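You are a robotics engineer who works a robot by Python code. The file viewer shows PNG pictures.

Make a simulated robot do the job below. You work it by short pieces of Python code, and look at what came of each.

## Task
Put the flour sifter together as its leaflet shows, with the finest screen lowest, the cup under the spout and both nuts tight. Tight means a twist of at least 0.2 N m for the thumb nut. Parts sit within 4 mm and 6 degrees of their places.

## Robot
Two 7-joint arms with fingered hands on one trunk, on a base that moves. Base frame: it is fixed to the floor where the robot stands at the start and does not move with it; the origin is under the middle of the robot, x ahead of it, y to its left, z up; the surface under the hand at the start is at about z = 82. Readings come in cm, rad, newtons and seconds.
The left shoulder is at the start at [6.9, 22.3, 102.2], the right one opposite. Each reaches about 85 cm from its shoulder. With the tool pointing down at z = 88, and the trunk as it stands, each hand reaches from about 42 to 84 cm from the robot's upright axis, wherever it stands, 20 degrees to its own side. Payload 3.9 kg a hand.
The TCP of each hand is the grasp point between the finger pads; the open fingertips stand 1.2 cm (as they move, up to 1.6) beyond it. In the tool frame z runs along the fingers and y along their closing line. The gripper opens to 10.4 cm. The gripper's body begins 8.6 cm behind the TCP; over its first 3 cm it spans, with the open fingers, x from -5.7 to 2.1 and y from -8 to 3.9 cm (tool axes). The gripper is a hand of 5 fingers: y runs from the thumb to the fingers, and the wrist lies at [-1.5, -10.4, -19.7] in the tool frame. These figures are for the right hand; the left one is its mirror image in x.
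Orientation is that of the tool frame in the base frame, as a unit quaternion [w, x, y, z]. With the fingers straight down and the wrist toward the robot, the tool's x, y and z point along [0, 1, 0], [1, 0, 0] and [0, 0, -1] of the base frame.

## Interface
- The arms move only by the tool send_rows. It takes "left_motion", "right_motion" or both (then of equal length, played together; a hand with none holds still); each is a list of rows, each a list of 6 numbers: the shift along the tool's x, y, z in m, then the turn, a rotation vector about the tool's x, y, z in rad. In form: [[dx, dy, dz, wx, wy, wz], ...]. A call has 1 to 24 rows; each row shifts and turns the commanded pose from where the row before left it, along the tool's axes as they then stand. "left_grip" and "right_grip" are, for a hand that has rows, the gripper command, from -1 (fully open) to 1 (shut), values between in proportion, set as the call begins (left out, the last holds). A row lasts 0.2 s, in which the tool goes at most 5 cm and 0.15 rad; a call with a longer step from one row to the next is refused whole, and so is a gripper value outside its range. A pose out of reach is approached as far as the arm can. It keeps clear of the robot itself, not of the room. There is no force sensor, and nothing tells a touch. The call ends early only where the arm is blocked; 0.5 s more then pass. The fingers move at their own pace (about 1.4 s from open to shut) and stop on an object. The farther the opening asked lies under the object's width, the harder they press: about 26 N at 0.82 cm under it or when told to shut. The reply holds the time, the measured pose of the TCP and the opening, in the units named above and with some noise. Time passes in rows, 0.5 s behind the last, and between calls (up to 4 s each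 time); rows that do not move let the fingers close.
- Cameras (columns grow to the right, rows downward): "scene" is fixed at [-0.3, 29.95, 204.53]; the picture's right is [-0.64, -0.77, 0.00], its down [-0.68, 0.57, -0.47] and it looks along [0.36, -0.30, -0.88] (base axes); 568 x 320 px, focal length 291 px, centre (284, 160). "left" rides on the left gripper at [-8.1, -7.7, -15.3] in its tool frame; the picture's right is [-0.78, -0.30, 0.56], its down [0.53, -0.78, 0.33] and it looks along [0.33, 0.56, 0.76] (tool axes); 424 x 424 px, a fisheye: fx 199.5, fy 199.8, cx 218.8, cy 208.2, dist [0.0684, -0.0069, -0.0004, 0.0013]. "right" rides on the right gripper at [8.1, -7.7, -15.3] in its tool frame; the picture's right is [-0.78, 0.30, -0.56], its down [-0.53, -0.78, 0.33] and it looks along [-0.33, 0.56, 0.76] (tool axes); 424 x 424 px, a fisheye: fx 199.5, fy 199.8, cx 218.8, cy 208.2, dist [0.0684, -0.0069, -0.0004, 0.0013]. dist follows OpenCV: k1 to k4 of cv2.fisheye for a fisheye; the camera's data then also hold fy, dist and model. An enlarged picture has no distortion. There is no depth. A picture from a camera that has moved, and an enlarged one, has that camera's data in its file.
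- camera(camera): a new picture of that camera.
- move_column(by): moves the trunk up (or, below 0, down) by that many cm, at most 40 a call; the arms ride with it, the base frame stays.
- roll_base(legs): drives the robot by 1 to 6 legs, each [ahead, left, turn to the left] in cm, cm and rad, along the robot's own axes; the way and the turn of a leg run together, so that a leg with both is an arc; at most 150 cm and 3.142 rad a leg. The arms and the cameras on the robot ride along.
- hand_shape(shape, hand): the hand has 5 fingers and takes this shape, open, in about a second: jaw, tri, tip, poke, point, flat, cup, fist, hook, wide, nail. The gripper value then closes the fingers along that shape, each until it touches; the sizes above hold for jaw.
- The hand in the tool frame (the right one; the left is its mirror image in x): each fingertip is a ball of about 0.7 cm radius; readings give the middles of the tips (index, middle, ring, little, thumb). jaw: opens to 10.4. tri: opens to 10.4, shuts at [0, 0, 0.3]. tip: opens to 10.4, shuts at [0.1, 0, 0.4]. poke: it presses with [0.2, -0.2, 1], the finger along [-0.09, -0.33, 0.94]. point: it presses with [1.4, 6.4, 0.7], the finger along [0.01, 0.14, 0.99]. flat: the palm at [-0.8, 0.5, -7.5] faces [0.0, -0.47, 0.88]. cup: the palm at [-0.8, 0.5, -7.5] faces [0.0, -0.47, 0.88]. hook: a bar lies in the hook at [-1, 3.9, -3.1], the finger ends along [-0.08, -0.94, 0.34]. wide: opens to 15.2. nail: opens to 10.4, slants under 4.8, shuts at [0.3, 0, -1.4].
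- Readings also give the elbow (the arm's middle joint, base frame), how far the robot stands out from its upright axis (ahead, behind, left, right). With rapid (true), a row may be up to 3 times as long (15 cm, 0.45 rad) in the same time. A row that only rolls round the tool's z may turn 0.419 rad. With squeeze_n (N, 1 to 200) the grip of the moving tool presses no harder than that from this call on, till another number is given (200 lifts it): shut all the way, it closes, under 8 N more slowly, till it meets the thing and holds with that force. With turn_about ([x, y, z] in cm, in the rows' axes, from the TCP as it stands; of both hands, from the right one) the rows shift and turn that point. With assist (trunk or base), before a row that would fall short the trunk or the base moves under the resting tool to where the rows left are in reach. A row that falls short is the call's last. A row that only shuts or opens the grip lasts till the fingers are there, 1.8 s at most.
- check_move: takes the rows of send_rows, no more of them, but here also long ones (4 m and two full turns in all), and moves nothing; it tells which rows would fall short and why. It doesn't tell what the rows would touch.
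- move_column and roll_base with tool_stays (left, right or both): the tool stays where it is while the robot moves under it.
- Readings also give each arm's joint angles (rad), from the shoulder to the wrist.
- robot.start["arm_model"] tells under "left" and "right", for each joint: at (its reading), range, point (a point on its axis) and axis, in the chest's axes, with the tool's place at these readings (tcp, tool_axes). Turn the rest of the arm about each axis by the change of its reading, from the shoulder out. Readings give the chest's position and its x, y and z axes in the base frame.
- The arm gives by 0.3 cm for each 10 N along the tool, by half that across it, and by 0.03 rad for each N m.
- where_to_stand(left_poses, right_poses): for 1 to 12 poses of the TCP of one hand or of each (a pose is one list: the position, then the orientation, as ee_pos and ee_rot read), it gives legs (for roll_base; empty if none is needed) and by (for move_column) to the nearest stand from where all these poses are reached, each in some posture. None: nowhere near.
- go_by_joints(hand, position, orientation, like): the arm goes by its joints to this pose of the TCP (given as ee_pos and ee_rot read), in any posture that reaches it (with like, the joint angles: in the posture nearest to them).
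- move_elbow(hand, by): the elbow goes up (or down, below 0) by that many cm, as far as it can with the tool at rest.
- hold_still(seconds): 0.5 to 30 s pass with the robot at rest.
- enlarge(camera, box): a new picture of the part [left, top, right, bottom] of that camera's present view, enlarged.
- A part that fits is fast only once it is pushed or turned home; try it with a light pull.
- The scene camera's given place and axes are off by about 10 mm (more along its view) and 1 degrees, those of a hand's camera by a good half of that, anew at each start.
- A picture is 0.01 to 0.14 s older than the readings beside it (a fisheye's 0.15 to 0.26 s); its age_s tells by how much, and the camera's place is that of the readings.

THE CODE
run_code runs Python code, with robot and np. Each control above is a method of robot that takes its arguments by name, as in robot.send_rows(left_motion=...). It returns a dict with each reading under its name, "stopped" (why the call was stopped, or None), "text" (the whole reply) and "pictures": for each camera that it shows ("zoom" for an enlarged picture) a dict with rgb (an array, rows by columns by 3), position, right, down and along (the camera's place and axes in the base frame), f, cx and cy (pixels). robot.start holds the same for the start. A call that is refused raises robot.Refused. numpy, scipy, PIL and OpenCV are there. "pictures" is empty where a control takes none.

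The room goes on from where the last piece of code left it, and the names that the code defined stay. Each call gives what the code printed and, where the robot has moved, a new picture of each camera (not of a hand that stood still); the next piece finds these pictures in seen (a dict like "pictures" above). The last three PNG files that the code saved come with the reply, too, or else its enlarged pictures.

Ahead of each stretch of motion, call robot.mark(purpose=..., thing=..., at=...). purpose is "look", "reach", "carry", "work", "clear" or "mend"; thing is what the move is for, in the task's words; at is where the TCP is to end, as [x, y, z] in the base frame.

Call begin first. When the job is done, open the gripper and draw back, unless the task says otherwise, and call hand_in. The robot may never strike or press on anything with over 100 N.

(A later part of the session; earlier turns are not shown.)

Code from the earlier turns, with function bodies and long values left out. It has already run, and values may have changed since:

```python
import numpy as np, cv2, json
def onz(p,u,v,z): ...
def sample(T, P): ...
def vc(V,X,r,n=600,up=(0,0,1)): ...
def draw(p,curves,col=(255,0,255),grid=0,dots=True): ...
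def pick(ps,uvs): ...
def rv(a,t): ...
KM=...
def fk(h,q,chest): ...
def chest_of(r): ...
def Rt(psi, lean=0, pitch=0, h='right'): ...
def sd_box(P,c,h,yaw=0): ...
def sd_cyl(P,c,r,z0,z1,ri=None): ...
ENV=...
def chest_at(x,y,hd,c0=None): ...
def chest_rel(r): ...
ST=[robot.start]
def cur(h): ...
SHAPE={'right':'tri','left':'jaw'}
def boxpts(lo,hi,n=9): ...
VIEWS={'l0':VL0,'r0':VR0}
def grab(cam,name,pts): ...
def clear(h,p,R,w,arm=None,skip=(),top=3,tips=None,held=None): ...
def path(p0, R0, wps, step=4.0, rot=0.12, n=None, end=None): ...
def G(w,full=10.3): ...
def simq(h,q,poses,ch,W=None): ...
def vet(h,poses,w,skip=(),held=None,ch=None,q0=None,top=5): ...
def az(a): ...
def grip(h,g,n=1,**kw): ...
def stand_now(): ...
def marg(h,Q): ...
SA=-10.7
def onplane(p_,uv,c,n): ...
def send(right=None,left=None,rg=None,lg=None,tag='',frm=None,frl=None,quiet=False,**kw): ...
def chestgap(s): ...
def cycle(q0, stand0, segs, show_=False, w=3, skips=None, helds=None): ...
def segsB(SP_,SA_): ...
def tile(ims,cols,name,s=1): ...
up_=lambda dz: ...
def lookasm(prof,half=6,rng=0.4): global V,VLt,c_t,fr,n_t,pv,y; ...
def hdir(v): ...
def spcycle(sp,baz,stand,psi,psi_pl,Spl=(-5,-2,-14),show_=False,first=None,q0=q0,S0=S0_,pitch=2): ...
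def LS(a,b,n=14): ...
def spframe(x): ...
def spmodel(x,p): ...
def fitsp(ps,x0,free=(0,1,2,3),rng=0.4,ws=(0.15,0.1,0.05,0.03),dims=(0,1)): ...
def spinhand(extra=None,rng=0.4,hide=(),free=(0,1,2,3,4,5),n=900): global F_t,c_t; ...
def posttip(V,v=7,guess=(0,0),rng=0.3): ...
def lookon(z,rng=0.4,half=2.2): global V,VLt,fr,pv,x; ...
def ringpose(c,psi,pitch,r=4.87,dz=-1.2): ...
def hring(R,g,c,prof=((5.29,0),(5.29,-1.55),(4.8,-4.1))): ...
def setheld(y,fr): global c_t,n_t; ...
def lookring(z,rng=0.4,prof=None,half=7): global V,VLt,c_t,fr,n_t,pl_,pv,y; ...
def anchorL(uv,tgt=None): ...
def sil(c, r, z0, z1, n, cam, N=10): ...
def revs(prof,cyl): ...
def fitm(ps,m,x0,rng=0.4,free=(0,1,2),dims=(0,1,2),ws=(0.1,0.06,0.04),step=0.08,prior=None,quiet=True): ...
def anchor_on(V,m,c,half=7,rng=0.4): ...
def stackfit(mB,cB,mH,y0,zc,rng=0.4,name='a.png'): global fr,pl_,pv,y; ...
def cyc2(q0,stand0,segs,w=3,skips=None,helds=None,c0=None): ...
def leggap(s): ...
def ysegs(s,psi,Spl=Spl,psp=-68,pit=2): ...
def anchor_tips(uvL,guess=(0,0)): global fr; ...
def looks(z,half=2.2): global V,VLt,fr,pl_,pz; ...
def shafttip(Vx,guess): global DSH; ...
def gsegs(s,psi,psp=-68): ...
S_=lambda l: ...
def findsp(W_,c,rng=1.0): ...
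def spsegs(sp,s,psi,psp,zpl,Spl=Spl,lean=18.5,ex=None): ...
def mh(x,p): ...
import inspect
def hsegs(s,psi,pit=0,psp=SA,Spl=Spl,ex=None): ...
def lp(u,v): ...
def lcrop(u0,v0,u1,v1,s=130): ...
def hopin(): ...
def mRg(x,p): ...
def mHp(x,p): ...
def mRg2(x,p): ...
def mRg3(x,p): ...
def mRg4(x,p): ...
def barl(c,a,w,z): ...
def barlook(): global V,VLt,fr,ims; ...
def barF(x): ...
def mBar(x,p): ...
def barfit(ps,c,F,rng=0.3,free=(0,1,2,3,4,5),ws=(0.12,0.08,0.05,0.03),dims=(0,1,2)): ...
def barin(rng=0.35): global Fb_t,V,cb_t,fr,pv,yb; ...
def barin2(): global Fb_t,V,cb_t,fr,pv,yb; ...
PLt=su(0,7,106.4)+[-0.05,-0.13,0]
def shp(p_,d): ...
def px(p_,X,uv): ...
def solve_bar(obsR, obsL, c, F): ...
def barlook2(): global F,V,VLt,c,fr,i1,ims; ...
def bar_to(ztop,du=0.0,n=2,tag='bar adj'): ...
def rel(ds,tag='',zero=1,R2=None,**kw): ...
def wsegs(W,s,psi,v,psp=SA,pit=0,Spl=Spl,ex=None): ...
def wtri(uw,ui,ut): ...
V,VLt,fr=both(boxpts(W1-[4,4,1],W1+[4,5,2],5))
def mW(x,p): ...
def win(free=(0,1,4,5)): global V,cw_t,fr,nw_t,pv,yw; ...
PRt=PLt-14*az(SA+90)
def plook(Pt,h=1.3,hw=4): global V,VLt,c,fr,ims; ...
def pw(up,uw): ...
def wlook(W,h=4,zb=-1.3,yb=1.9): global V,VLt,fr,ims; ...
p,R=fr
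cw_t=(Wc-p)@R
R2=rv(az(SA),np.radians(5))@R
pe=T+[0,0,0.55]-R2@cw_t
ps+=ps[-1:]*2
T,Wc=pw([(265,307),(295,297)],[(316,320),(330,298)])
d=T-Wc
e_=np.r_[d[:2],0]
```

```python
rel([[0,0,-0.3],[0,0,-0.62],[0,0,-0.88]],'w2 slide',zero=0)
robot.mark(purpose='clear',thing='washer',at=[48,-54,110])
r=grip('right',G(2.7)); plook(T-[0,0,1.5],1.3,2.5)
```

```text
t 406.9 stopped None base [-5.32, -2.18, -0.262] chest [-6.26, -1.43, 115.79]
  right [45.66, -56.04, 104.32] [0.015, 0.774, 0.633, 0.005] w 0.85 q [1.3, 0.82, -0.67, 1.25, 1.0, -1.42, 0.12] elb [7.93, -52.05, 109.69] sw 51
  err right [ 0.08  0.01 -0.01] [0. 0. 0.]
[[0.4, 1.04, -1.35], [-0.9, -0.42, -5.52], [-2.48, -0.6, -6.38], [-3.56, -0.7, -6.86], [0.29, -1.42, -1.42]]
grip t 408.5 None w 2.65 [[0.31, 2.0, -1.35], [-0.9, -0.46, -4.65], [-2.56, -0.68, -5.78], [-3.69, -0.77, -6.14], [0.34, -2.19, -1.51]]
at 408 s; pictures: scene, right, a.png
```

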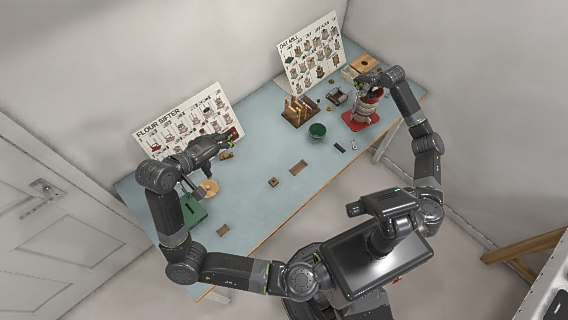

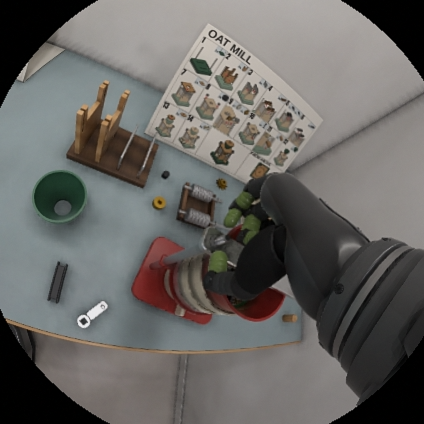

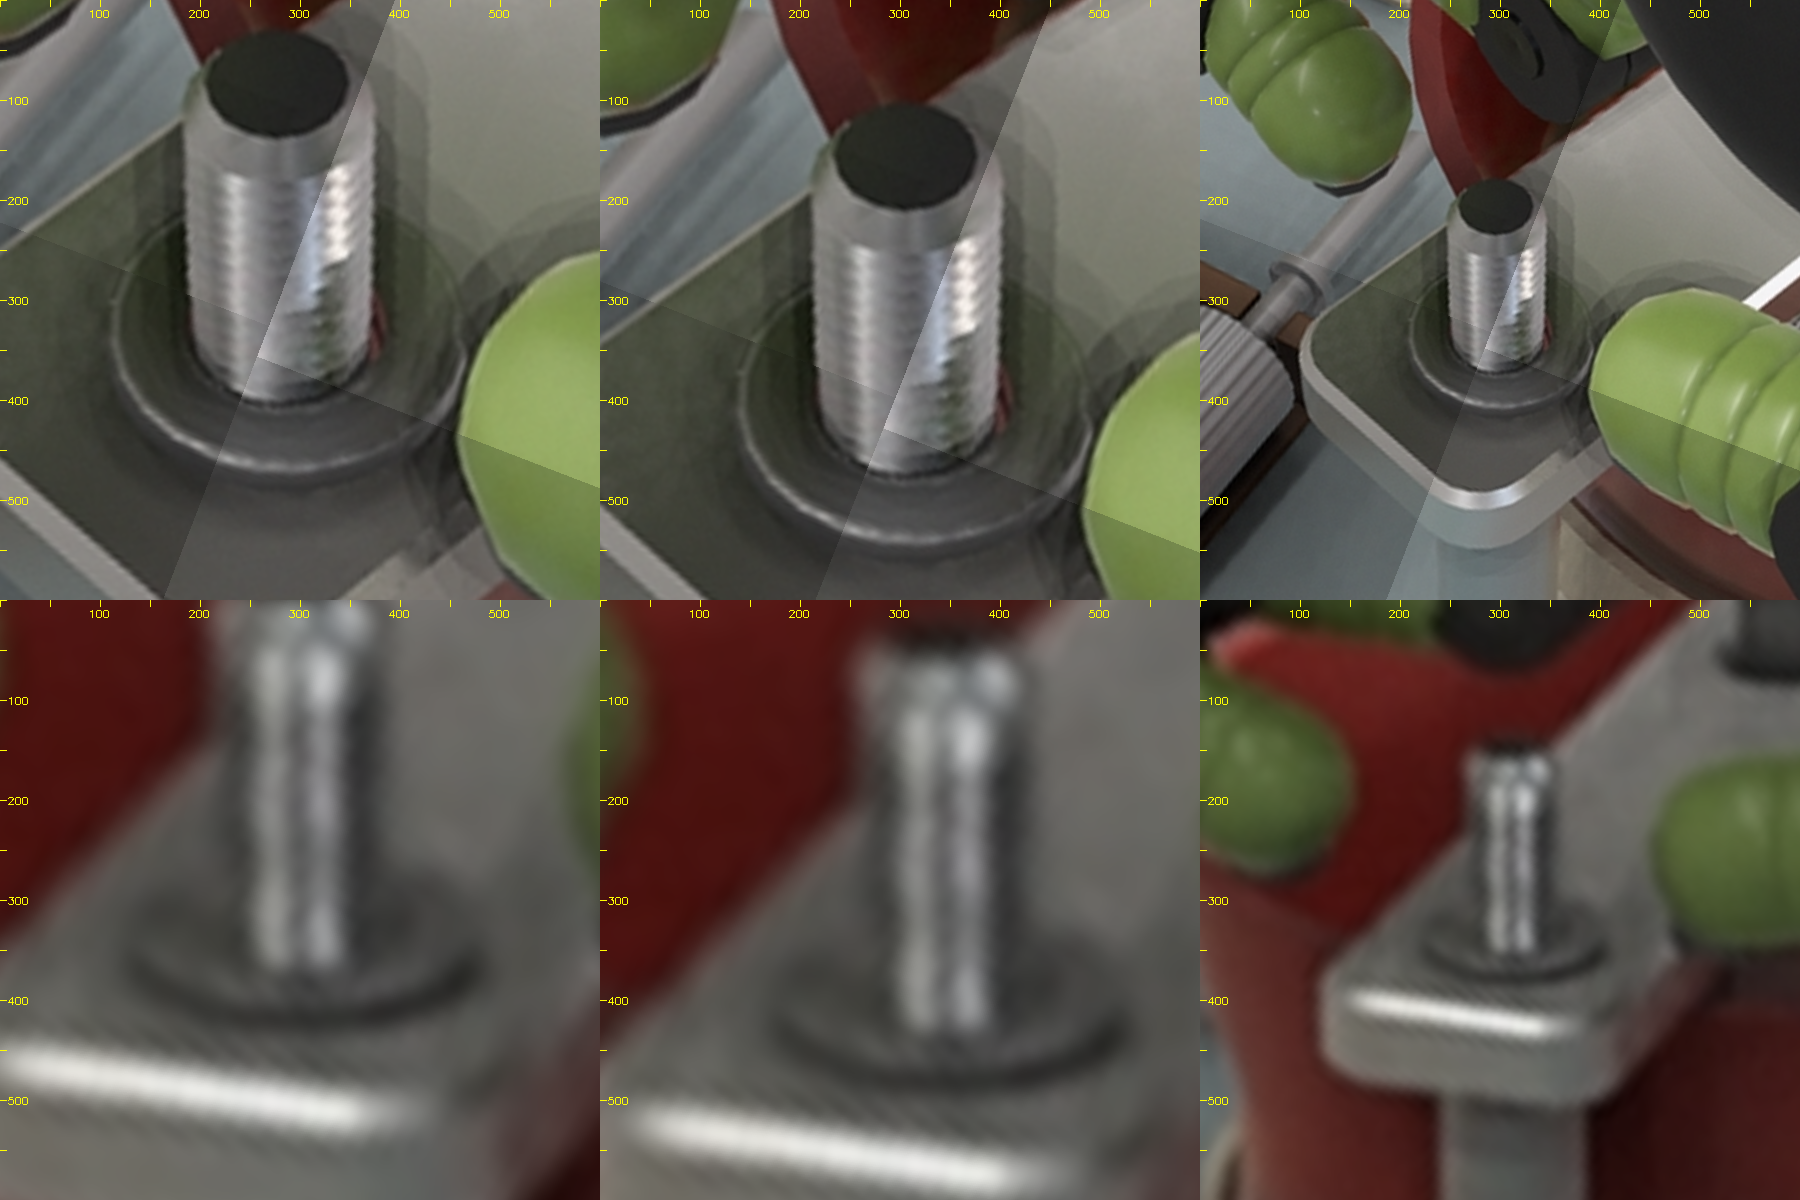

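```python
print(np.round(ST[0]['right_ee_pos'],1))
pts=np.vstack([boxpts((56,-57,82),(70,-51,85),4),boxpts((30,-52,82),(39,-43,85),4),boxpts((52,-72,82),(72,-56,88),4)])
V=grab('right','r47',pts); VS=grab('scene','s47',boxpts((50,-102,82),(76,-46,88),7))
V41=VIEWS['r41']; L41=VIEWS['l41']
ims=[vc(X,c_,2.2,460) for X in (V,V41,L41) for c_ in ((59.3,-54,82.8),(66.9,-53.4,82.8),(60.8,-97,82.8),(35,-47.5,82.8))]
tile([draw(i,[],grid=50) for i in ims],4,'a.png')
def sdfmap(lo,hi,z,s=14):
    xs_,ys_=np.meshgrid(np.arange(hi[0],lo[0],-1/s),np.arange(hi[1],lo[1],-1/s),indexing='ij'); P=np.stack([xs_,ys_,np.full_like(xs_,z)],-1)
    d=np.min([f(P) for k,f in ENV.items() if k!='table'],0); return P,d
P,dd=sdfmap((30,-104),(80,-28),83.5); im=sample(VIEWS['r41'].tiles(),P).copy(); im2=sample(VS.tiles(),P).copy()
for i in (im,im2): i[abs(dd)<0.06]=(255,0,255)
tile([im,im2],1,'b.png')
```

```text
[ 45.7 -56.1 104.3]
at 408 s; pictures: a.png, b.png
```

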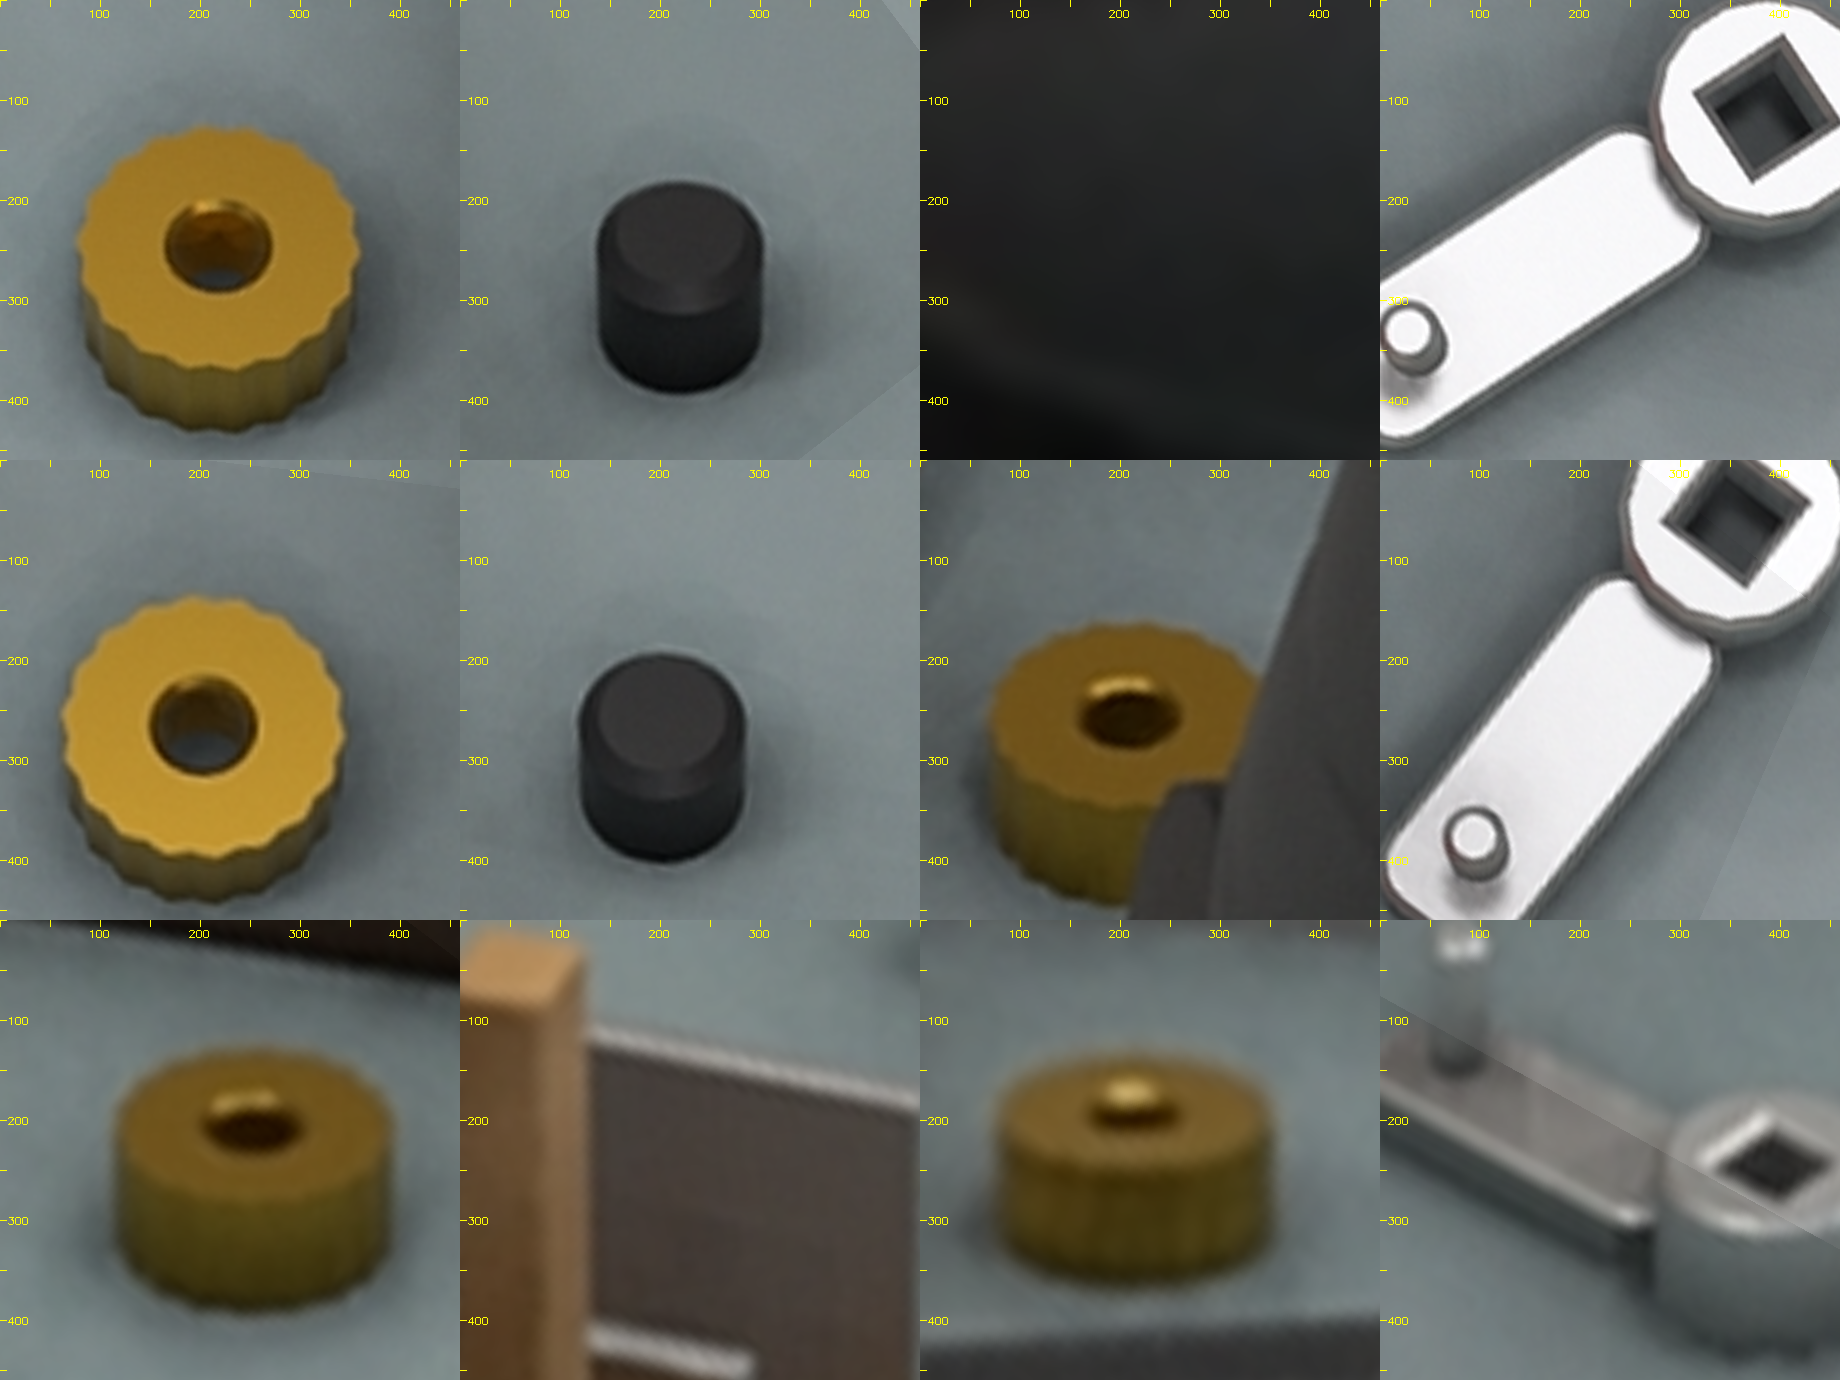

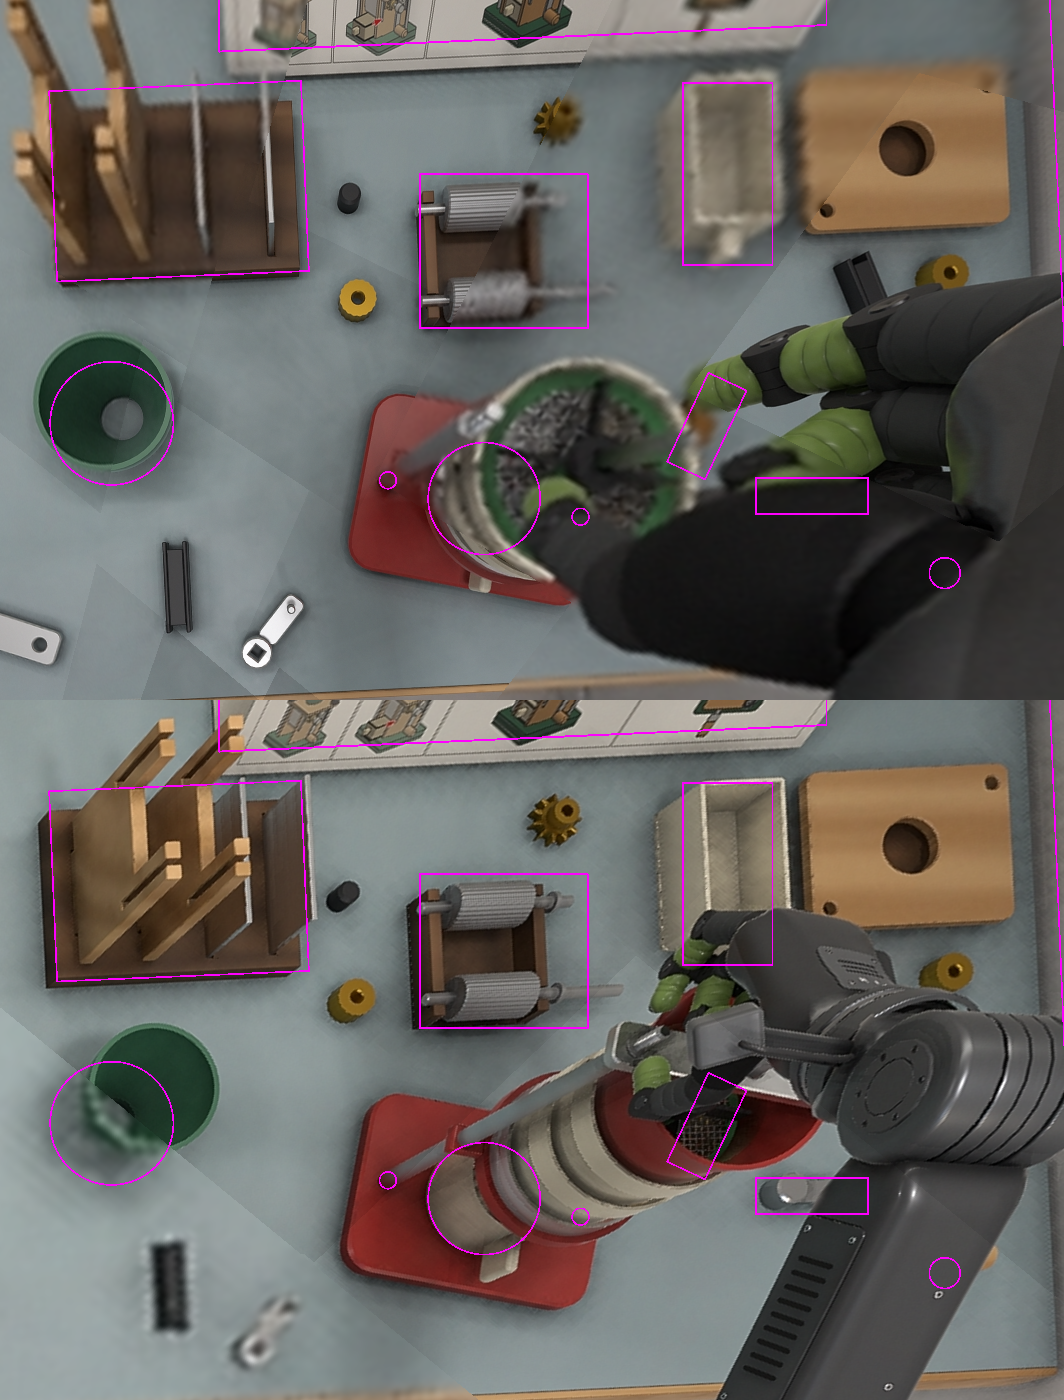

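```python
N1=pick([ims[0],ims[4],ims[8]],[(218,245),(203,263),(253,200)]); N2=pick([ims[6],ims[10]],[(210,252),(215,184)]); CAP=pick([ims[1],ims[5]],[(220,232),(201,253)])
print('rim',np.linalg.norm(onz(ims[0],77,243,N1[2])-onz(ims[0],360,247,N1[2]))/2,'hole',np.linalg.norm(onz(ims[0],164,245,N1[2])-onz(ims[0],273,245,N1[2]))/2)
def hbot(p_,C,r,uv):
    v=np.array(p_['position'])-C; v[2]=0; v/=np.linalg.norm(v); return onplane(p_,uv,C+v*r,v)[2]
print('nut h',N1[2]-hbot(ims[8],N1,1.3,(253,391)),N1[2]-hbot(ims[0],N1,1.3,(218,432)),N2[2]-hbot(ims[10],N2,1.3,(215,368)))
print('cap r',np.linalg.norm(onz(ims[1],137,245,CAP[2]-0.2)-onz(ims[1],303,245,CAP[2]-0.2))/2,'h',CAP[2]-hbot(ims[1],CAP,0.78,(220,394)))
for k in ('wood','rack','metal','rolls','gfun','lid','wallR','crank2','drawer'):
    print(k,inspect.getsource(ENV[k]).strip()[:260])
```

```text
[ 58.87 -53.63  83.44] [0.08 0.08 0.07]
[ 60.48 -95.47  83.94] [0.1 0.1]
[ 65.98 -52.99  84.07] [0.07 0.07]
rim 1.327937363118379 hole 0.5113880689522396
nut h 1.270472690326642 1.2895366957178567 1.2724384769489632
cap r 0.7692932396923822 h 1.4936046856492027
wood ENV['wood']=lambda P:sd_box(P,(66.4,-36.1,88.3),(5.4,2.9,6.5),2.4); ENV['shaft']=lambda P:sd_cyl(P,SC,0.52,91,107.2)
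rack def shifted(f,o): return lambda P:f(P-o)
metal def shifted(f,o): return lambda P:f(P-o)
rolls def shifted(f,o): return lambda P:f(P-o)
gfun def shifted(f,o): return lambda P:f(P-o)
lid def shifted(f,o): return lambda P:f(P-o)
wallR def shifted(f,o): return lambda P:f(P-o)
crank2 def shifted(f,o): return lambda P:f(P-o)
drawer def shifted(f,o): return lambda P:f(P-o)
at 408 s; pictures: none, as the robot has not moved
```

```python
def top_of(k,x,y):
    zs=np.arange(82,112,0.2); d=ENV[k](np.stack([np.full_like(zs,x),np.full_like(zs,y),zs],1)); return zs[d<0].max() if (d<0).any() else None
print(top_of('metal',67,-46),top_of('rolls',62,-62),top_of('rack',67,-49),top_of('lid',70,-92),top_of('gfun',50,-36))
ENV['cap']=lambda P:sd_cyl(P,(66.0,-52.95),0.8,82,83.5); ENV['nut2']=lambda P:sd_cyl(P,(60.3,-95.3),1.35,82,83.3); ENV['crank']=lambda P:sd_box(P,(35,-47.4,82.6),(3.2,1.1,0.7),-40)
SHAPE['right']='tri'; N1=np.array([58.85,-53.62,83.2]); c0=chest_rel(ST[0]); q00=np.array(ST[0]['right_joint angles'])
res=[]
for psi in range(-130,100,15):
    row=[]
    for lean,pit in ((0,0),(0,-10),(10,0),(-10,0)):
        R=Rt(psi,lean,pit); cl=clear('right',N1+[0,0,0.05],R,3.8,skip=('table',),top=1)[0]; row.append(cl)
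    print(psi,row)
SHAPE['right']='nail'
```

```text
88.20000000000009 86.20000000000006 83.80000000000003 83.00000000000001 88.20000000000009
-130 [(-0.2, 'rolls', 'index'), (-0.7, 'rolls', 'index'), (0.1, 'rolls', 'index'), (-0.5, 'rolls', 'index')]
-115 [(-0.5, 'rolls', 'index'), (-0.9, 'rolls', 'index'), (-0.3, 'rolls', 'index'), (-0.7, 'rolls', 'index')]
-100 [(-0.6, 'rolls', 'index'), (-1.0, 'rolls', 'index'), (-0.5, 'rolls', 'index'), (-0.7, 'rolls', 'index')]
-85 [(-0.6, 'rolls', 'middle'), (-1.0, 'rolls', 'middle'), (-0.6, 'rolls', 'middle'), (-0.5, 'rolls', 'middle')]
-70 [(-0.6, 'rolls', 'middle'), (-1.0, 'rolls', 'middle'), (-0.7, 'rolls', 'middle'), (-0.4, 'rolls', 'middle')]
-55 [(-0.3, 'rolls', 'middle'), (-0.8, 'rolls', 'middle'), (-0.6, 'rolls', 'ring'), (-0.0, 'rolls', 'middle')]
-40 [(-0.1, 'rolls', 'little'), (-0.6, 'rolls', 'ring'), (-1.6, 'bar', 'wrist'), (0.6, 'rolls', 'middle')]
-25 [(-1.4, 'bar', 'wrist'), (-0.6, 'rolls', 'little'), (-4.2, 'bar', 'wrist'), (0.5, 'rolls', 'little')]
-10 [(-3.9, 'bar', 'wrist'), (-1.1, 'bar', 'wrist'), (-4.8, 'hopper', 'wrist'), (-0.7, 'bar', 'wrist')]
5 [(-4.0, 'bar', 'wrist'), (-1.3, 'hopper', 'wrist'), (-6.1, 'hopper', 'wrist'), (-3.4, 'bar', 'wrist')]
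20 [(-5.1, 'hopper', 'wrist'), (-1.6, 'hopper', 'wrist'), (-5.2, 'hopper', 'wrist'), (-4.3, 'bar', 'wrist')]
35 [(-4.6, 'hopper', 'wrist'), (-1.2, 'hopper', 'wrist'), (-2.8, 'hopper', 'wrist'), (-5.0, 'hopper', 'wrist')]
50 [(-2.7, 'hopper', 'wrist'), (-0.6, 'rack', 'index'), (-0.4, 'hopper', 'cam'), (-5.0, 'hopper', 'wrist')]
65 [(-2.3, 'hopper', 'cam'), (-0.4, 'rack', 'middle'), (-1.2, 'hopper', 'cam'), (-3.3, 'hopper', 'wrist')]
80 [(-2.3, 'hopper', 'cam'), (-1.0, 'hopper', 'cam'), (-0.5, 'hopper', 'cam'), (-1.4, 'ring1', 'cam')]
95 [(-1.5, 'hopper', 'cam'), (-1.2, 'hopper', 'cam'), (-0.2, 'rolls', 'thumb'), (-2.0, 'ring1', 'cam')]
at 408 s; pictures: none, as the robot has not moved
```

```python
V47=VIEWS['r47']
ims=[vc(V47,(61,-58,84),7.5,900),vc(V41,(61,-58,84),7.5,900)]
L=grab('left','l47',boxpts((54,-68,82),(72,-44,90),6)); ims.append(vc(L,(61,-58,84),7.5,900)); ims.append(vc(V47,(64,-48,84),7.5,900))
tile([draw(i,[],grid=50) for i in ims],2,'a.png')
```

```text
at 408 s; pictures: a.png
```

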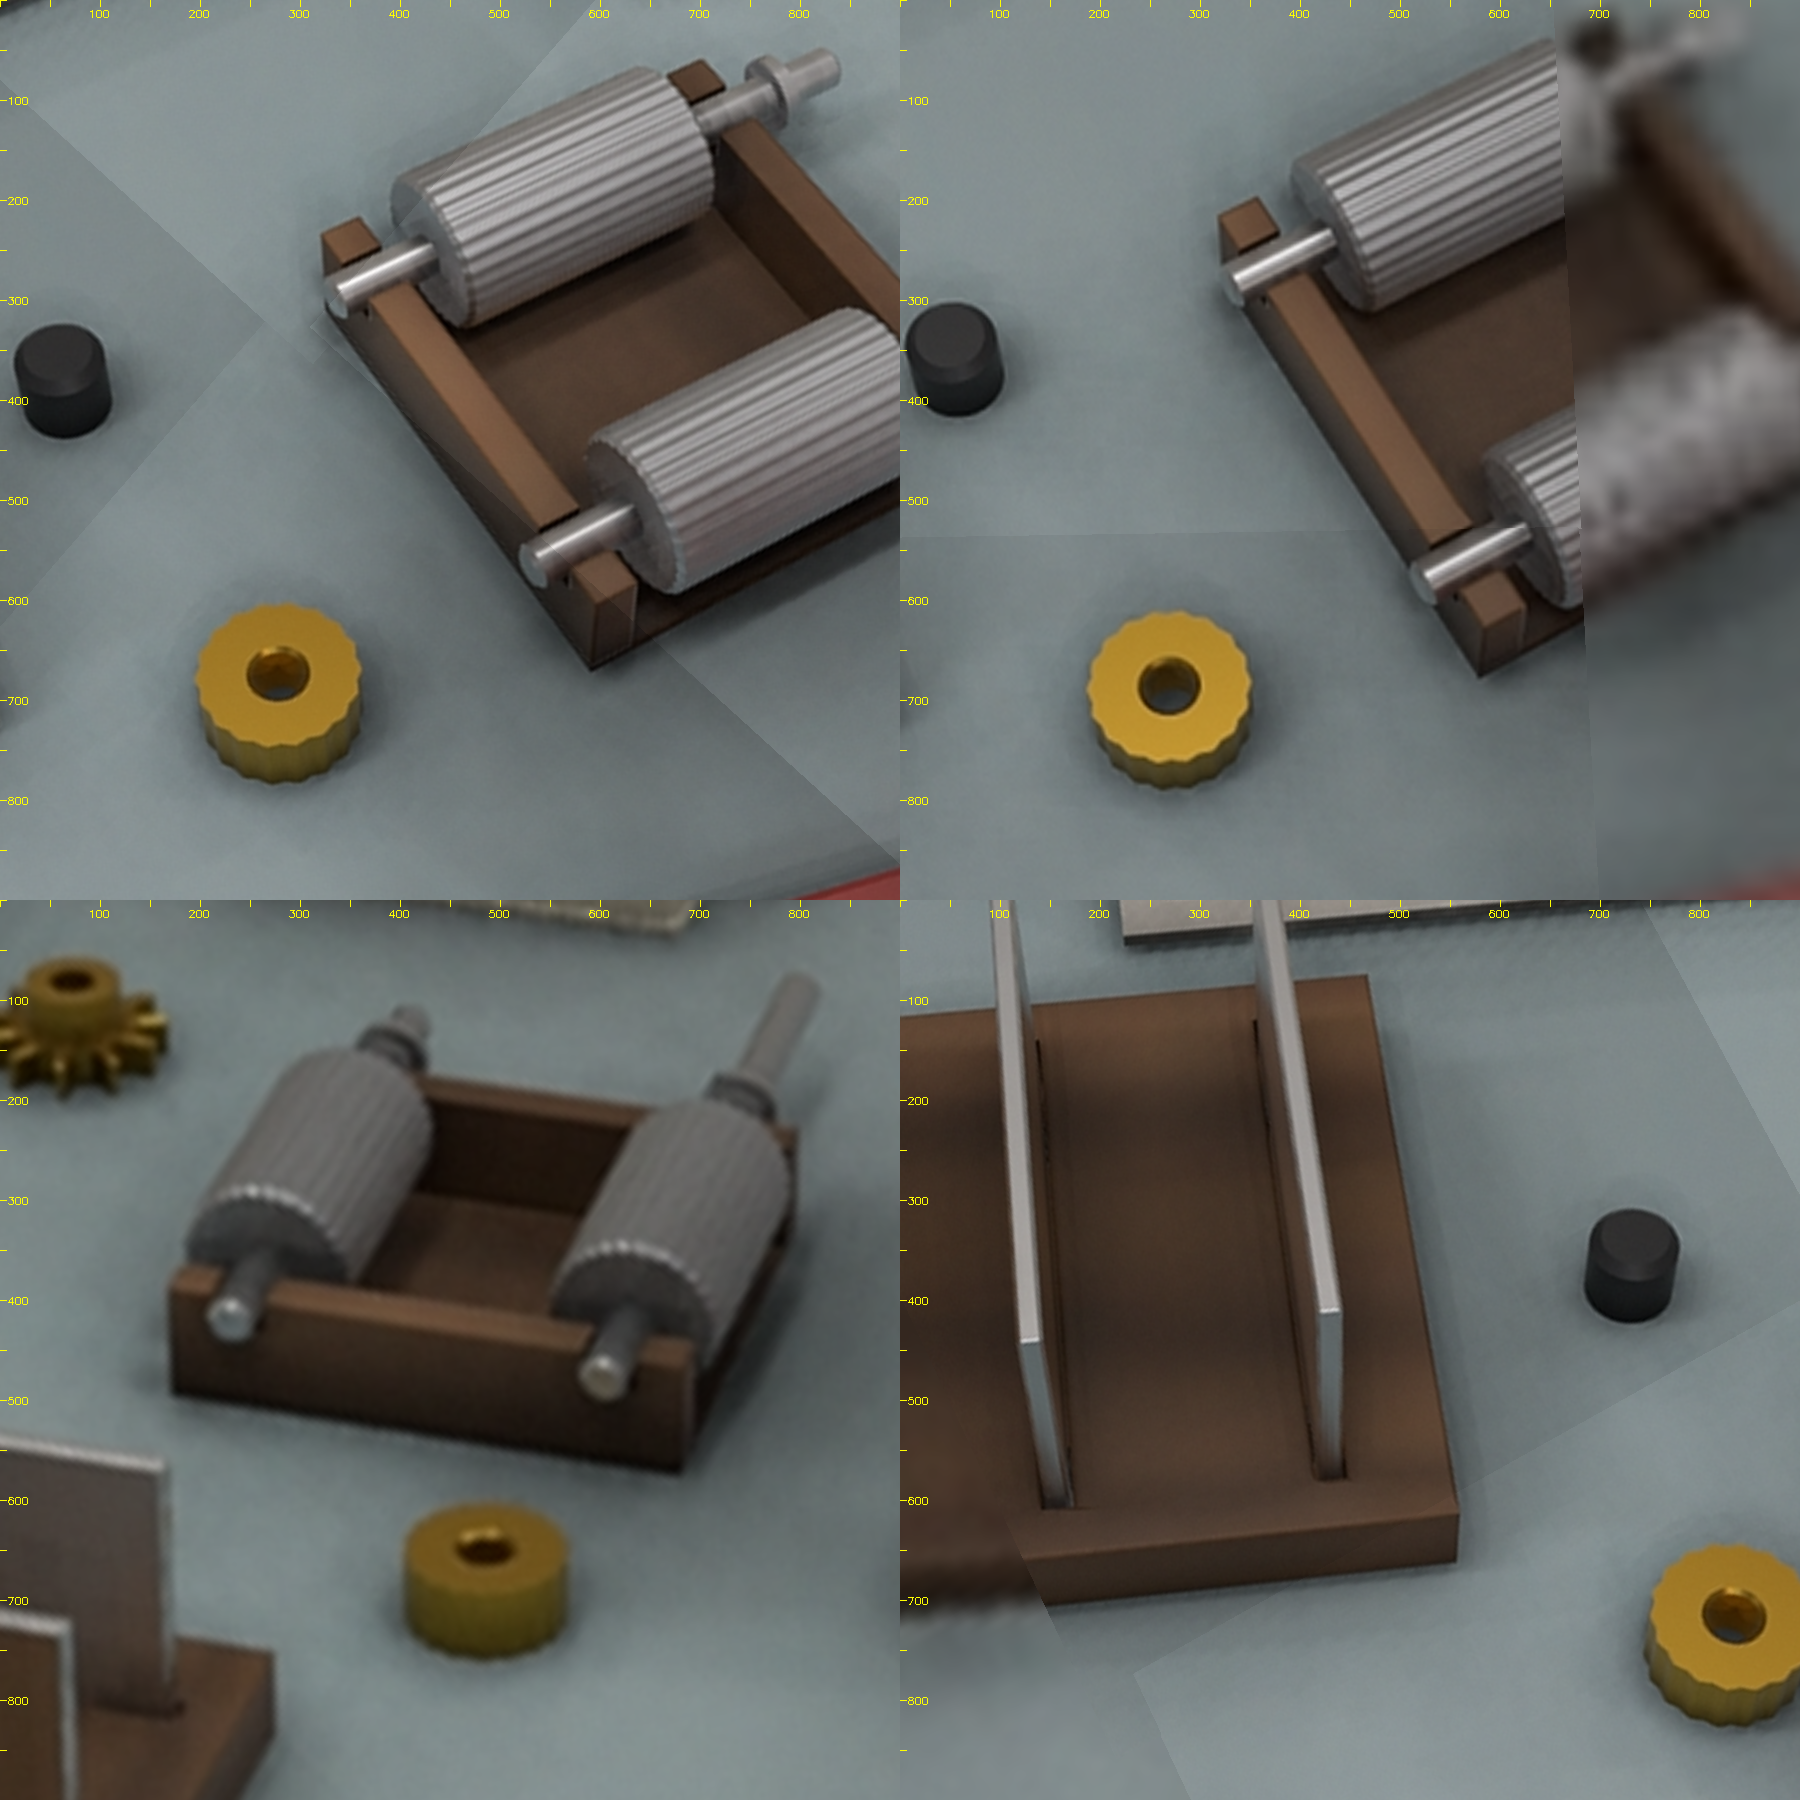

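```python
S2=[ims[0],ims[2]]
print('wall near top');a=pick(S2,[(603,598),(683,468)]); print('wall near bottom'); b=pick(S2,[(592,670),(682,572)]); print('wall far top'); c_=pick(S2,[(322,234),(170,388)])
print('axle ends'); e1=pick(S2,[(533,566),(605,478)]); e2=pick(S2,[(336,298),(233,420)])
print('roll faces'); f1=pick(S2,[(635,515),(630,415)]); f2=pick(S2,[(430,250),(266,358)])
print('rack corner top'); g1=pick([ims[3],ims[2]],[(560,612),(275,753)]); print('plate top corner'); g2=pick([ims[3],ims[2]],[(440,410),(163,562)])
print(onz(ims[3],467,75,g1[2]),onz(ims[3],130,660,g1[2]))
```

```text
wall near top
[ 57.22 -58.77  84.01] [0.06 0.06]
wall near bottom
[ 57.12 -58.59  82.05] [0.03 0.03]
wall far top
[ 66.08 -58.19  84.09] [0.01 0.01]
axle ends
[ 58.34 -58.1   83.96] [0.03 0.03]
[ 64.8  -57.81  83.93] [0.01 0.01]
roll faces
[ 58.48 -60.07  83.95] [0.04 0.04]
[ 64.92 -59.72  84.02] [0. 0.]
rack corner top
[ 61.01 -49.56  83.44] [0.04 0.04]
plate top corner
[ 62.02 -47.7   87.93] [0. 0.]
[ 72.90922827 -48.99472363  83.44416324] [ 60.68455565 -42.6028385   83.44416324]
at 408 s; pictures: none, as the robot has not moved
```

```python
def sd_caps(P,a,b,r):
    a=np.array(a,float); b=np.array(b,float); u=(b-a)/np.linalg.norm(b-a); t=(P-a)@u; L=np.linalg.norm(b-a)
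    dr=np.linalg.norm(P-a-t[...,None]*u,axis=-1)-r; dz=np.maximum(-t,t-L); d=np.stack([dr,dz],-1); return np.linalg.norm(np.maximum(d,0),axis=-1)+np.minimum(d.max(-1),0)
def rollsdf(P):
    o=[sd_box(P,(61.85,-62.1,83.0),(4.5,3.7,1.05),3.2)]
    for a in ((58.34,-58.1),(64.8,-57.8)):
        a=np.array([a[0],a[1],83.9]); u=az(3.2-90); o+=[sd_caps(P,a,a+13*u,0.4),sd_caps(P,a+1.95*u,a+6.6*u,1.42)]
    return np.min(o,0)
ENV['rolls']=rollsdf
ENV['rack']=lambda P:sd_box(P,(66.5,-40.6,82.7),(6.0,8.8,0.75),2.7)
ENV['metal']=lambda P:np.minimum(sd_box(P,(66.8,-47.5,85.5),(4.8,0.25,2.5),2.7),sd_box(P,(66.6,-42.9,85.5),(4.8,0.25,2.6),2.7))
for sh,w in (('tri',3.8),('tip',3.8)):
  SHAPE['right']=sh; print(sh)
  for psi in range(-125,-10,10):
    print(psi,[clear('right',N1+[0,0,0.05],Rt(psi,lean,pit),w,skip=('table',),top=1)[0] for lean,pit in ((0,0),(0,6),(-6,0),(-6,6))])
SHAPE['right']='nail'
```

```text
tri
-125 [(0.4, 'rolls', 'index'), (0.5, 'metal', 'thumb'), (0.2, 'rolls', 'index'), (0.5, 'rolls', 'index')]
-115 [(0.1, 'rolls', 'index'), (0.4, 'metal', 'thumb'), (-0.1, 'rolls', 'index'), (0.3, 'metal', 'thumb')]
-105 [(0.0, 'rolls', 'index'), (0.4, 'rolls', 'index'), (0.0, 'rolls', 'index'), (0.3, 'metal', 'thumb')]
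-95 [(0.3, 'rolls', 'middle'), (0.6, 'rolls', 'middle'), (0.3, 'rolls', 'middle'), (0.6, 'rolls', 'middle')]
-85 [(0.0, 'rolls', 'middle'), (0.4, 'rolls', 'middle'), (0.1, 'rolls', 'middle'), (0.5, 'rolls', 'middle')]
-75 [(0.1, 'rolls', 'middle'), (0.4, 'rolls', 'middle'), (0.3, 'rolls', 'middle'), (0.5, 'rolls', 'middle')]
-65 [(0.5, 'rolls', 'middle'), (0.7, 'rolls', 'middle'), (0.6, 'rolls', 'middle'), (0.5, 'wood', 'cam')]
-55 [(0.7, 'rolls', 'middle'), (1.0, 'rolls', 'middle'), (0.8, 'rolls', 'middle'), (0.3, 'wood', 'cam')]
-45 [(0.9, 'rolls', 'middle'), (1.2, 'rolls', 'middle'), (1.0, 'rolls', 'middle'), (1.0, 'wood', 'cam')]
-35 [(0.4, 'bar', 'wrist'), (1.4, 'bar', 'wrist'), (1.4, 'rolls', 'middle'), (1.7, 'rolls', 'middle')]
-25 [(-1.4, 'bar', 'wrist'), (-0.7, 'bar', 'wrist'), (0.6, 'bar', 'wrist'), (1.1, 'bar', 'wrist')]
-15 [(-3.1, 'bar', 'wrist'), (-2.6, 'bar', 'wrist'), (-1.2, 'bar', 'wrist'), (-0.9, 'bar', 'wrist')]
tip
-125 [(0.9, 'rack', 'thumb'), (0.5, 'metal', 'thumb'), (0.7, 'rolls', 'index'), (0.8, 'metal', 'thumb')]
-115 [(0.4, 'rolls', 'index'), (0.4, 'metal', 'thumb'), (0.3, 'rolls', 'index'), (0.3, 'metal', 'thumb')]
-105 [(0.1, 'rolls', 'index'), (0.5, 'rolls', 'index'), (0.0, 'rolls', 'index'), (0.3, 'metal', 'thumb')]
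-95 [(0.1, 'rolls', 'index'), (0.5, 'rolls', 'index'), (0.2, 'rolls', 'index'), (0.5, 'rolls', 'index')]
-85 [(0.5, 'rolls', 'index'), (0.8, 'rolls', 'index'), (0.6, 'rolls', 'index'), (0.8, 'rolls', 'index')]
-75 [(0.7, 'rolls', 'index'), (1.1, 'rolls', 'index'), (0.7, 'rolls', 'index'), (1.1, 'rolls', 'index')]
-65 [(0.9, 'rolls', 'index'), (1.3, 'rolls', 'index'), (1.0, 'rolls', 'index'), (0.5, 'wood', 'cam')]
-55 [(1.3, 'rolls', 'index'), (1.6, 'rolls', 'index'), (1.3, 'rolls', 'index'), (0.3, 'wood', 'cam')]
-45 [(1.7, 'rolls', 'index'), (1.9, 'rolls', 'index'), (1.5, 'wood', 'cam'), (1.0, 'wood', 'cam')]
-35 [(0.4, 'bar', 'wrist'), (1.4, 'bar', 'wrist'), (2.2, 'rolls', 'ring'), (2.4, 'rolls', 'ring')]
-25 [(-1.4, 'bar', 'wrist'), (-0.7, 'bar', 'wrist'), (0.6, 'bar', 'wrist'), (1.1, 'bar', 'wrist')]
-15 [(-3.1, 'bar', 'wrist'), (-2.6, 'bar', 'wrist'), (-1.2, 'bar', 'wrist'), (-0.9, 'bar', 'wrist')]
at 408 s; pictures: none, as the robot has not moved
```

```python
SHAPE['right']='tri'
def turnrange(S,Pt,dz=0,mm=0.15,q0=None,z=105.9):
    c0=chest_rel(ST[0]); ch=chest_at(*S,c0=c0); 
    if dz: ch=(ch[0]+[0,0,dz],)+tuple(ch[1:])
    q=np.array(ST[0]['right_joint angles'] if q0 is None else q0); p,R=fk('right',q,ch)[:2]; P=np.r_[Pt[:2],z]
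    Q=simq('right',q,path(p,R,[(P,Rt(S[2],0,0))]),ch); q=Q[-1]; out=[]
    for sg in (1,-1):
        qq=q.copy(); a=S[2]
        while abs(a-S[2])<220:
            Q=simq('right',qq,[(P,Rt(a+sg*5,0,0))],ch); pe,Re,Ps,_=fk('right',Q[-1],ch)
            if marg('right',Q)<mm or Q[-1][3]<0.35 or abs(Q[-1]-qq).max()>0.25 or np.linalg.norm(pe-P)>0.05: break
            qq=Q[-1]; a+=sg*5
        out.append((a,np.round(qq,2).tolist()))
    return out
print(KM['right']['lim'].round(2).tolist())
for S in [stand_now(),(-5,-11,-14),(-5,-20,-14),(-2,-11,-25),(-5,-11,0),(-5,-25,0)]:
    for nm,Pt in (('L',PLt),('R',PRt)):
        o=turnrange(S,Pt); print(np.round(S),nm,round(o[0][0]),round(o[1][0]),o[0][1],o[1][1])
SHAPE['right']='nail'
```

```text
[[-1.15, 2.97], [-0.4, 2.57], [-2.57, 2.57], [0.03, 2.51], [-2.86, 2.86], [-2.01, 2.01], [-3.0, 3.0]]
[ -5.  -2. -15.] L 40 -70 [1.61, 0.59, -0.66, 0.46, 1.33, -1.66, -1.11] [1.43, 0.62, -0.82, 1.17, 0.48, -1.84, 1.09]
[ -5.  -2. -15.] R -5 -95 [1.62, 0.72, -0.65, 0.41, 1.07, -1.36, -0.6] [1.66, 0.51, -0.9, 0.41, 0.33, -1.6, 1.12]
[ -5 -11 -14] L 66 -49 [1.55, 0.55, -0.69, 0.64, 1.48, -1.84, -1.26] [1.35, 0.67, -0.79, 1.49, 0.62, -1.85, 0.99]
[ -5 -11 -14] R 36 -74 [1.62, 0.68, -0.65, 0.42, 1.31, -1.67, -1.15] [1.41, 0.74, -0.78, 1.18, 0.49, -1.83, 1.07]
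[ -5 -20 -14] L 71 -29 [1.44, 0.53, -0.68, 0.97, 1.56, -1.82, -1.04] [1.32, 0.62, -0.79, 1.66, 0.74, -1.81, 0.88]
[ -5 -20 -14] R 61 -54 [1.53, 0.65, -0.67, 0.66, 1.48, -1.85, -1.26] [1.32, 0.77, -0.76, 1.51, 0.63, -1.85, 0.99]
[ -2 -11 -25] L 65 -50 [1.62, 0.31, -0.74, 0.46, 1.47, -1.82, -1.35] [1.4, 0.46, -0.86, 1.42, 0.61, -1.82, 0.98]
[ -2 -11 -25] R 30 -85 [1.65, 0.47, -0.68, 0.35, 1.3, -1.6, -1.1] [1.5, 0.46, -0.87, 1.0, 0.41, -1.85, 1.18]
[ -5 -11   0] L 65 -40 [1.31, 0.98, -0.54, 1.04, 1.62, -1.85, -1.06] [1.16, 1.1, -0.62, 1.74, 0.82, -1.81, 0.96]
[ -5 -11   0] R 45 -65 [1.43, 1.08, -0.53, 0.69, 1.44, -1.81, -1.17] [1.16, 1.19, -0.59, 1.47, 0.69, -1.81, 1.03]
[ -5 -25   0] L 80 -15 [1.27, 0.83, -0.57, 1.31, 1.69, -1.84, -0.92] [1.19, 0.94, -0.66, 1.92, 0.91, -1.81, 0.87]
[ -5 -25   0] R 65 -40 [1.21, 1.06, -0.49, 1.19, 1.69, -1.83, -1.0] [1.11, 1.17, -0.58, 1.84, 0.87, -1.82, 1.01]
at 408 s; pictures: none, as the robot has not moved
```

```python
q=np.array(ST[0]['right_joint angles']); t,Rc,Ps,As=fk('right',q,chest_of(ST[0])); print('j7 axis in tool',np.round(As[6]@Rc,2),'point',np.round((Ps[6]-t)@Rc,1))
print(ST[0]['text'][-900:])
def turnrange(S,Pt,dz=0,mm=0.15,z=105.9,pit=0,lean=0,sw=None):
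    c0=chest_rel(ST[0]); ch=chest_at(*S,c0=(c0[0]+[0,0,dz],c0[1]))
    q=np.array(ST[0]['right_joint angles']); p,R=fk('right',q,ch)[:2]; P=np.r_[Pt[:2],z]
    Q=simq('right',q,path(p,R,[(P,Rt(S[2],lean,pit))]),ch); q=Q[-1]; out=[]
    for sg in (1,-1):
        qq=q.copy(); a=S[2]
        while abs(a-S[2])<220:
            Q=simq('right',qq,[(P,Rt(a+sg*5,lean,pit))],ch); pe,Re,Ps,_=fk('right',Q[-1],ch)
            if marg('right',Q)<mm or Q[-1][3]<0.35 or abs(Q[-1]-qq).max()>0.25 or np.linalg.norm(pe-P)>0.05: break
            qq=Q[-1]; a+=sg*5
        out.append((a,np.round(qq,2).tolist()))
    return out
for dz in (0,11):
  for pit in (-12,0,12):
    for S in [(-5,-2,-14),(-5,-11,-14),(-5,-11,0)]:
        print(dz,pit,S,[(round(o[0][0]),round(o[1][0])) for o in (turnrange(S,Pt,dz,pit=pit) for Pt in (PLt,PRt))])
```

```text
j7 axis in tool [0.  0.6 0.8] point [ -1.5  -7.1 -15.3]
jaw
left_fingertips: [[-0.59, 5.79, 0.25], [1.14, 5.93, 0.45], [2.81, 6.0, 0.06], [4.29, 5.69, -1.89], [0.04, -5.89, 0.1]]
left_joint angles: [1.642, 1.005, -0.508, 1.504, 1.972, -1.723, -0.279]
left_elbow: [28.0, 40.57, 117.43]
right_ee_pos: [45.69, -56.06, 104.29]
right_ee_rot: [0.016, 0.774, 0.633, 0.006]
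right_width: 2.65
right_shape: nail
right_fingertips: [[0.31, 2.0, -1.35], [-0.9, -0.46, -4.65], [-2.56, -0.68, -5.78], [-3.69, -0.77, -6.14], [0.34, -2.19, -1.51]]
right_joint angles: [1.3, 0.815, -0.67, 1.251, 0.995, -1.424, 0.124]
right_elbow: [7.93, -52.05, 109.69]
right joints allow a turn about the tool's z of: [1.92, -1.047]
trunk travel left (down, up): [-27.2, 12.0]
robot x, y, heading: [-5.32, -2.18, -0.262]
stands out: [68.8, 38.3, 56.7, 52.9]
chest position: [-6.26, -1.45, 115.79]
chest axes: [[0.966, -0.2526, -0.0546], [0.253, 0.9675, -0.0001], [0.0528, -0.0137, 0.9985]]
0 -12 (-5, -2, -14) [(36, -69), (-14, -14)]
0 -12 (-5, -11, -14) [(61, -39), (26, -74)]
0 -12 (-5, -11, 0) [(50, -30), (40, -60)]
0 0 (-5, -2, -14) [(41, -69), (-4, -99)]
0 0 (-5, -11, -14) [(66, -49), (36, -74)]
0 0 (-5, -11, 0) [(65, -40), (45, -65)]
0 12 (-5, -2, -14) [(46, -69), (11, -104)]
0 12 (-5, -11, -14) [(66, -49), (36, -74)]
0 12 (-5, -11, 0) [(70, -45), (50, -70)]
11 -12 (-5, -2, -14) [(46, -94), (-14, -14)]
11 -12 (-5, -11, -14) [(91, -64), (36, -104)]
11 -12 (-5, -11, 0) [(85, -60), (75, -90)]
11 0 (-5, -2, -14) [(46, -89), (1, -104)]
11 0 (-5, -11, -14) [(76, -64), (41, -94)]
11 0 (-5, -11, 0) [(80, -60), (60, -85)]
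11 12 (-5, -2, -14) [(46, -84), (11, -109)]
11 12 (-5, -11, -14) [(71, -64), (41, -89)]
11 12 (-5, -11, 0) [(80, -60), (55, -5)]
at 408 s; pictures: none, as the robot has not moved
```

```python
SHAPE['right']='tri'; p,R=cur('right')
exitw=[(p+[0,0,2.5],R),(p+[1.5,1,6],Rt(-16,0,2))]
def nsegs(psi,pit=0,psp=30,lean=0):
    Rg=Rt(psi,lean,pit); g=N1+[0,0,0.05]
    return [('move',exitw),('move',[(g+[-1,1,26],Rt(psi+5,lean,pit)),(g+[0,0,16],Rg),(g+[0,0,5],Rg),(g,Rg)]),('move',[(g+[0,0,5],Rg),(g+[0,0,18],Rg),(g+[-2,1,26],Rt(psi+10,0,0)),(PLt+[1,0.5,4.5],Rt(psp-10,0,0)),(PLt+[0,0,1.5],Rt(psp,0,0))])]
for psi in (-40,-45,-50):
  for pit in (0,4):
    print(psi,pit,cyc2(ST[0]['right_joint angles'],stand_now(),nsegs(psi,pit),w=3.8,skips={0:'all',2:('postL',)})[:3])
cycle(ST[0]['right_joint angles'],stand_now(),nsegs(-45,2),show_=True,w=3.8)
SHAPE['right']='nail'
```

```text
-40 0 (-9, (-9,), 14)
-40 4 (np.float64(-0.07959416627596663), (-9,), 14)
-45 0 (-9, (-9,), 15)
-45 4 (np.float64(-0.10600805214846593), (-9,), 15)
-50 0 (-9, (-9,), 15)
-50 4 (np.float64(-0.39084667793289624), (-9,), 15)
  rows 2 margin 0.49 (row 1 j6) dq 0.08 q [1.46, 0.73, -0.7, 1.15, 0.93, -1.52, 0.19] sw 48 elb [11.0, -50.0, 113.0] [(1.4, 'postL', 'thumb', 0), (2.3, 'bar', 'thumb', 0), (3.0, 'hopper', 'thumb', 0), (3.6, 'shaft', 'little', 0), (7.5, 'ring1', 'middle', 0)]
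  rows 13 margin -7.50 (row 12 j4) dq 7.40 q [7.32, -5.02, 1.38, -7.47, 3.46, -2.08, -9.93] sw 124 elb [-9.0, -56.0, 112.0] [(0.1, 'table', 'thumb', 12), (1.0, 'rolls', 'middle', 12), (2.4, 'bar', 'wrist', 11), (3.0, 'postL', 'thumb', 0), (3.0, 'wood', 'cam', 12)]
  rows 47 margin -10.53 (row 46 j7) dq 0.19 q [8.0, -5.68, 2.19, -6.7, 4.66, -1.54, -13.53] sw 53 elb [12.0, -50.0, 117.0] [(-2.1, 'postL', 'palm', 13), (-1.6, 'ring1', 'index', 11), (-1.1, 'funnel', 'ring', 14), (-1.0, 'sp1', 'index', 12), (-0.9, 'sring', 'middle', 15)]
at 408 s; pictures: none, as the robot has not moved
```

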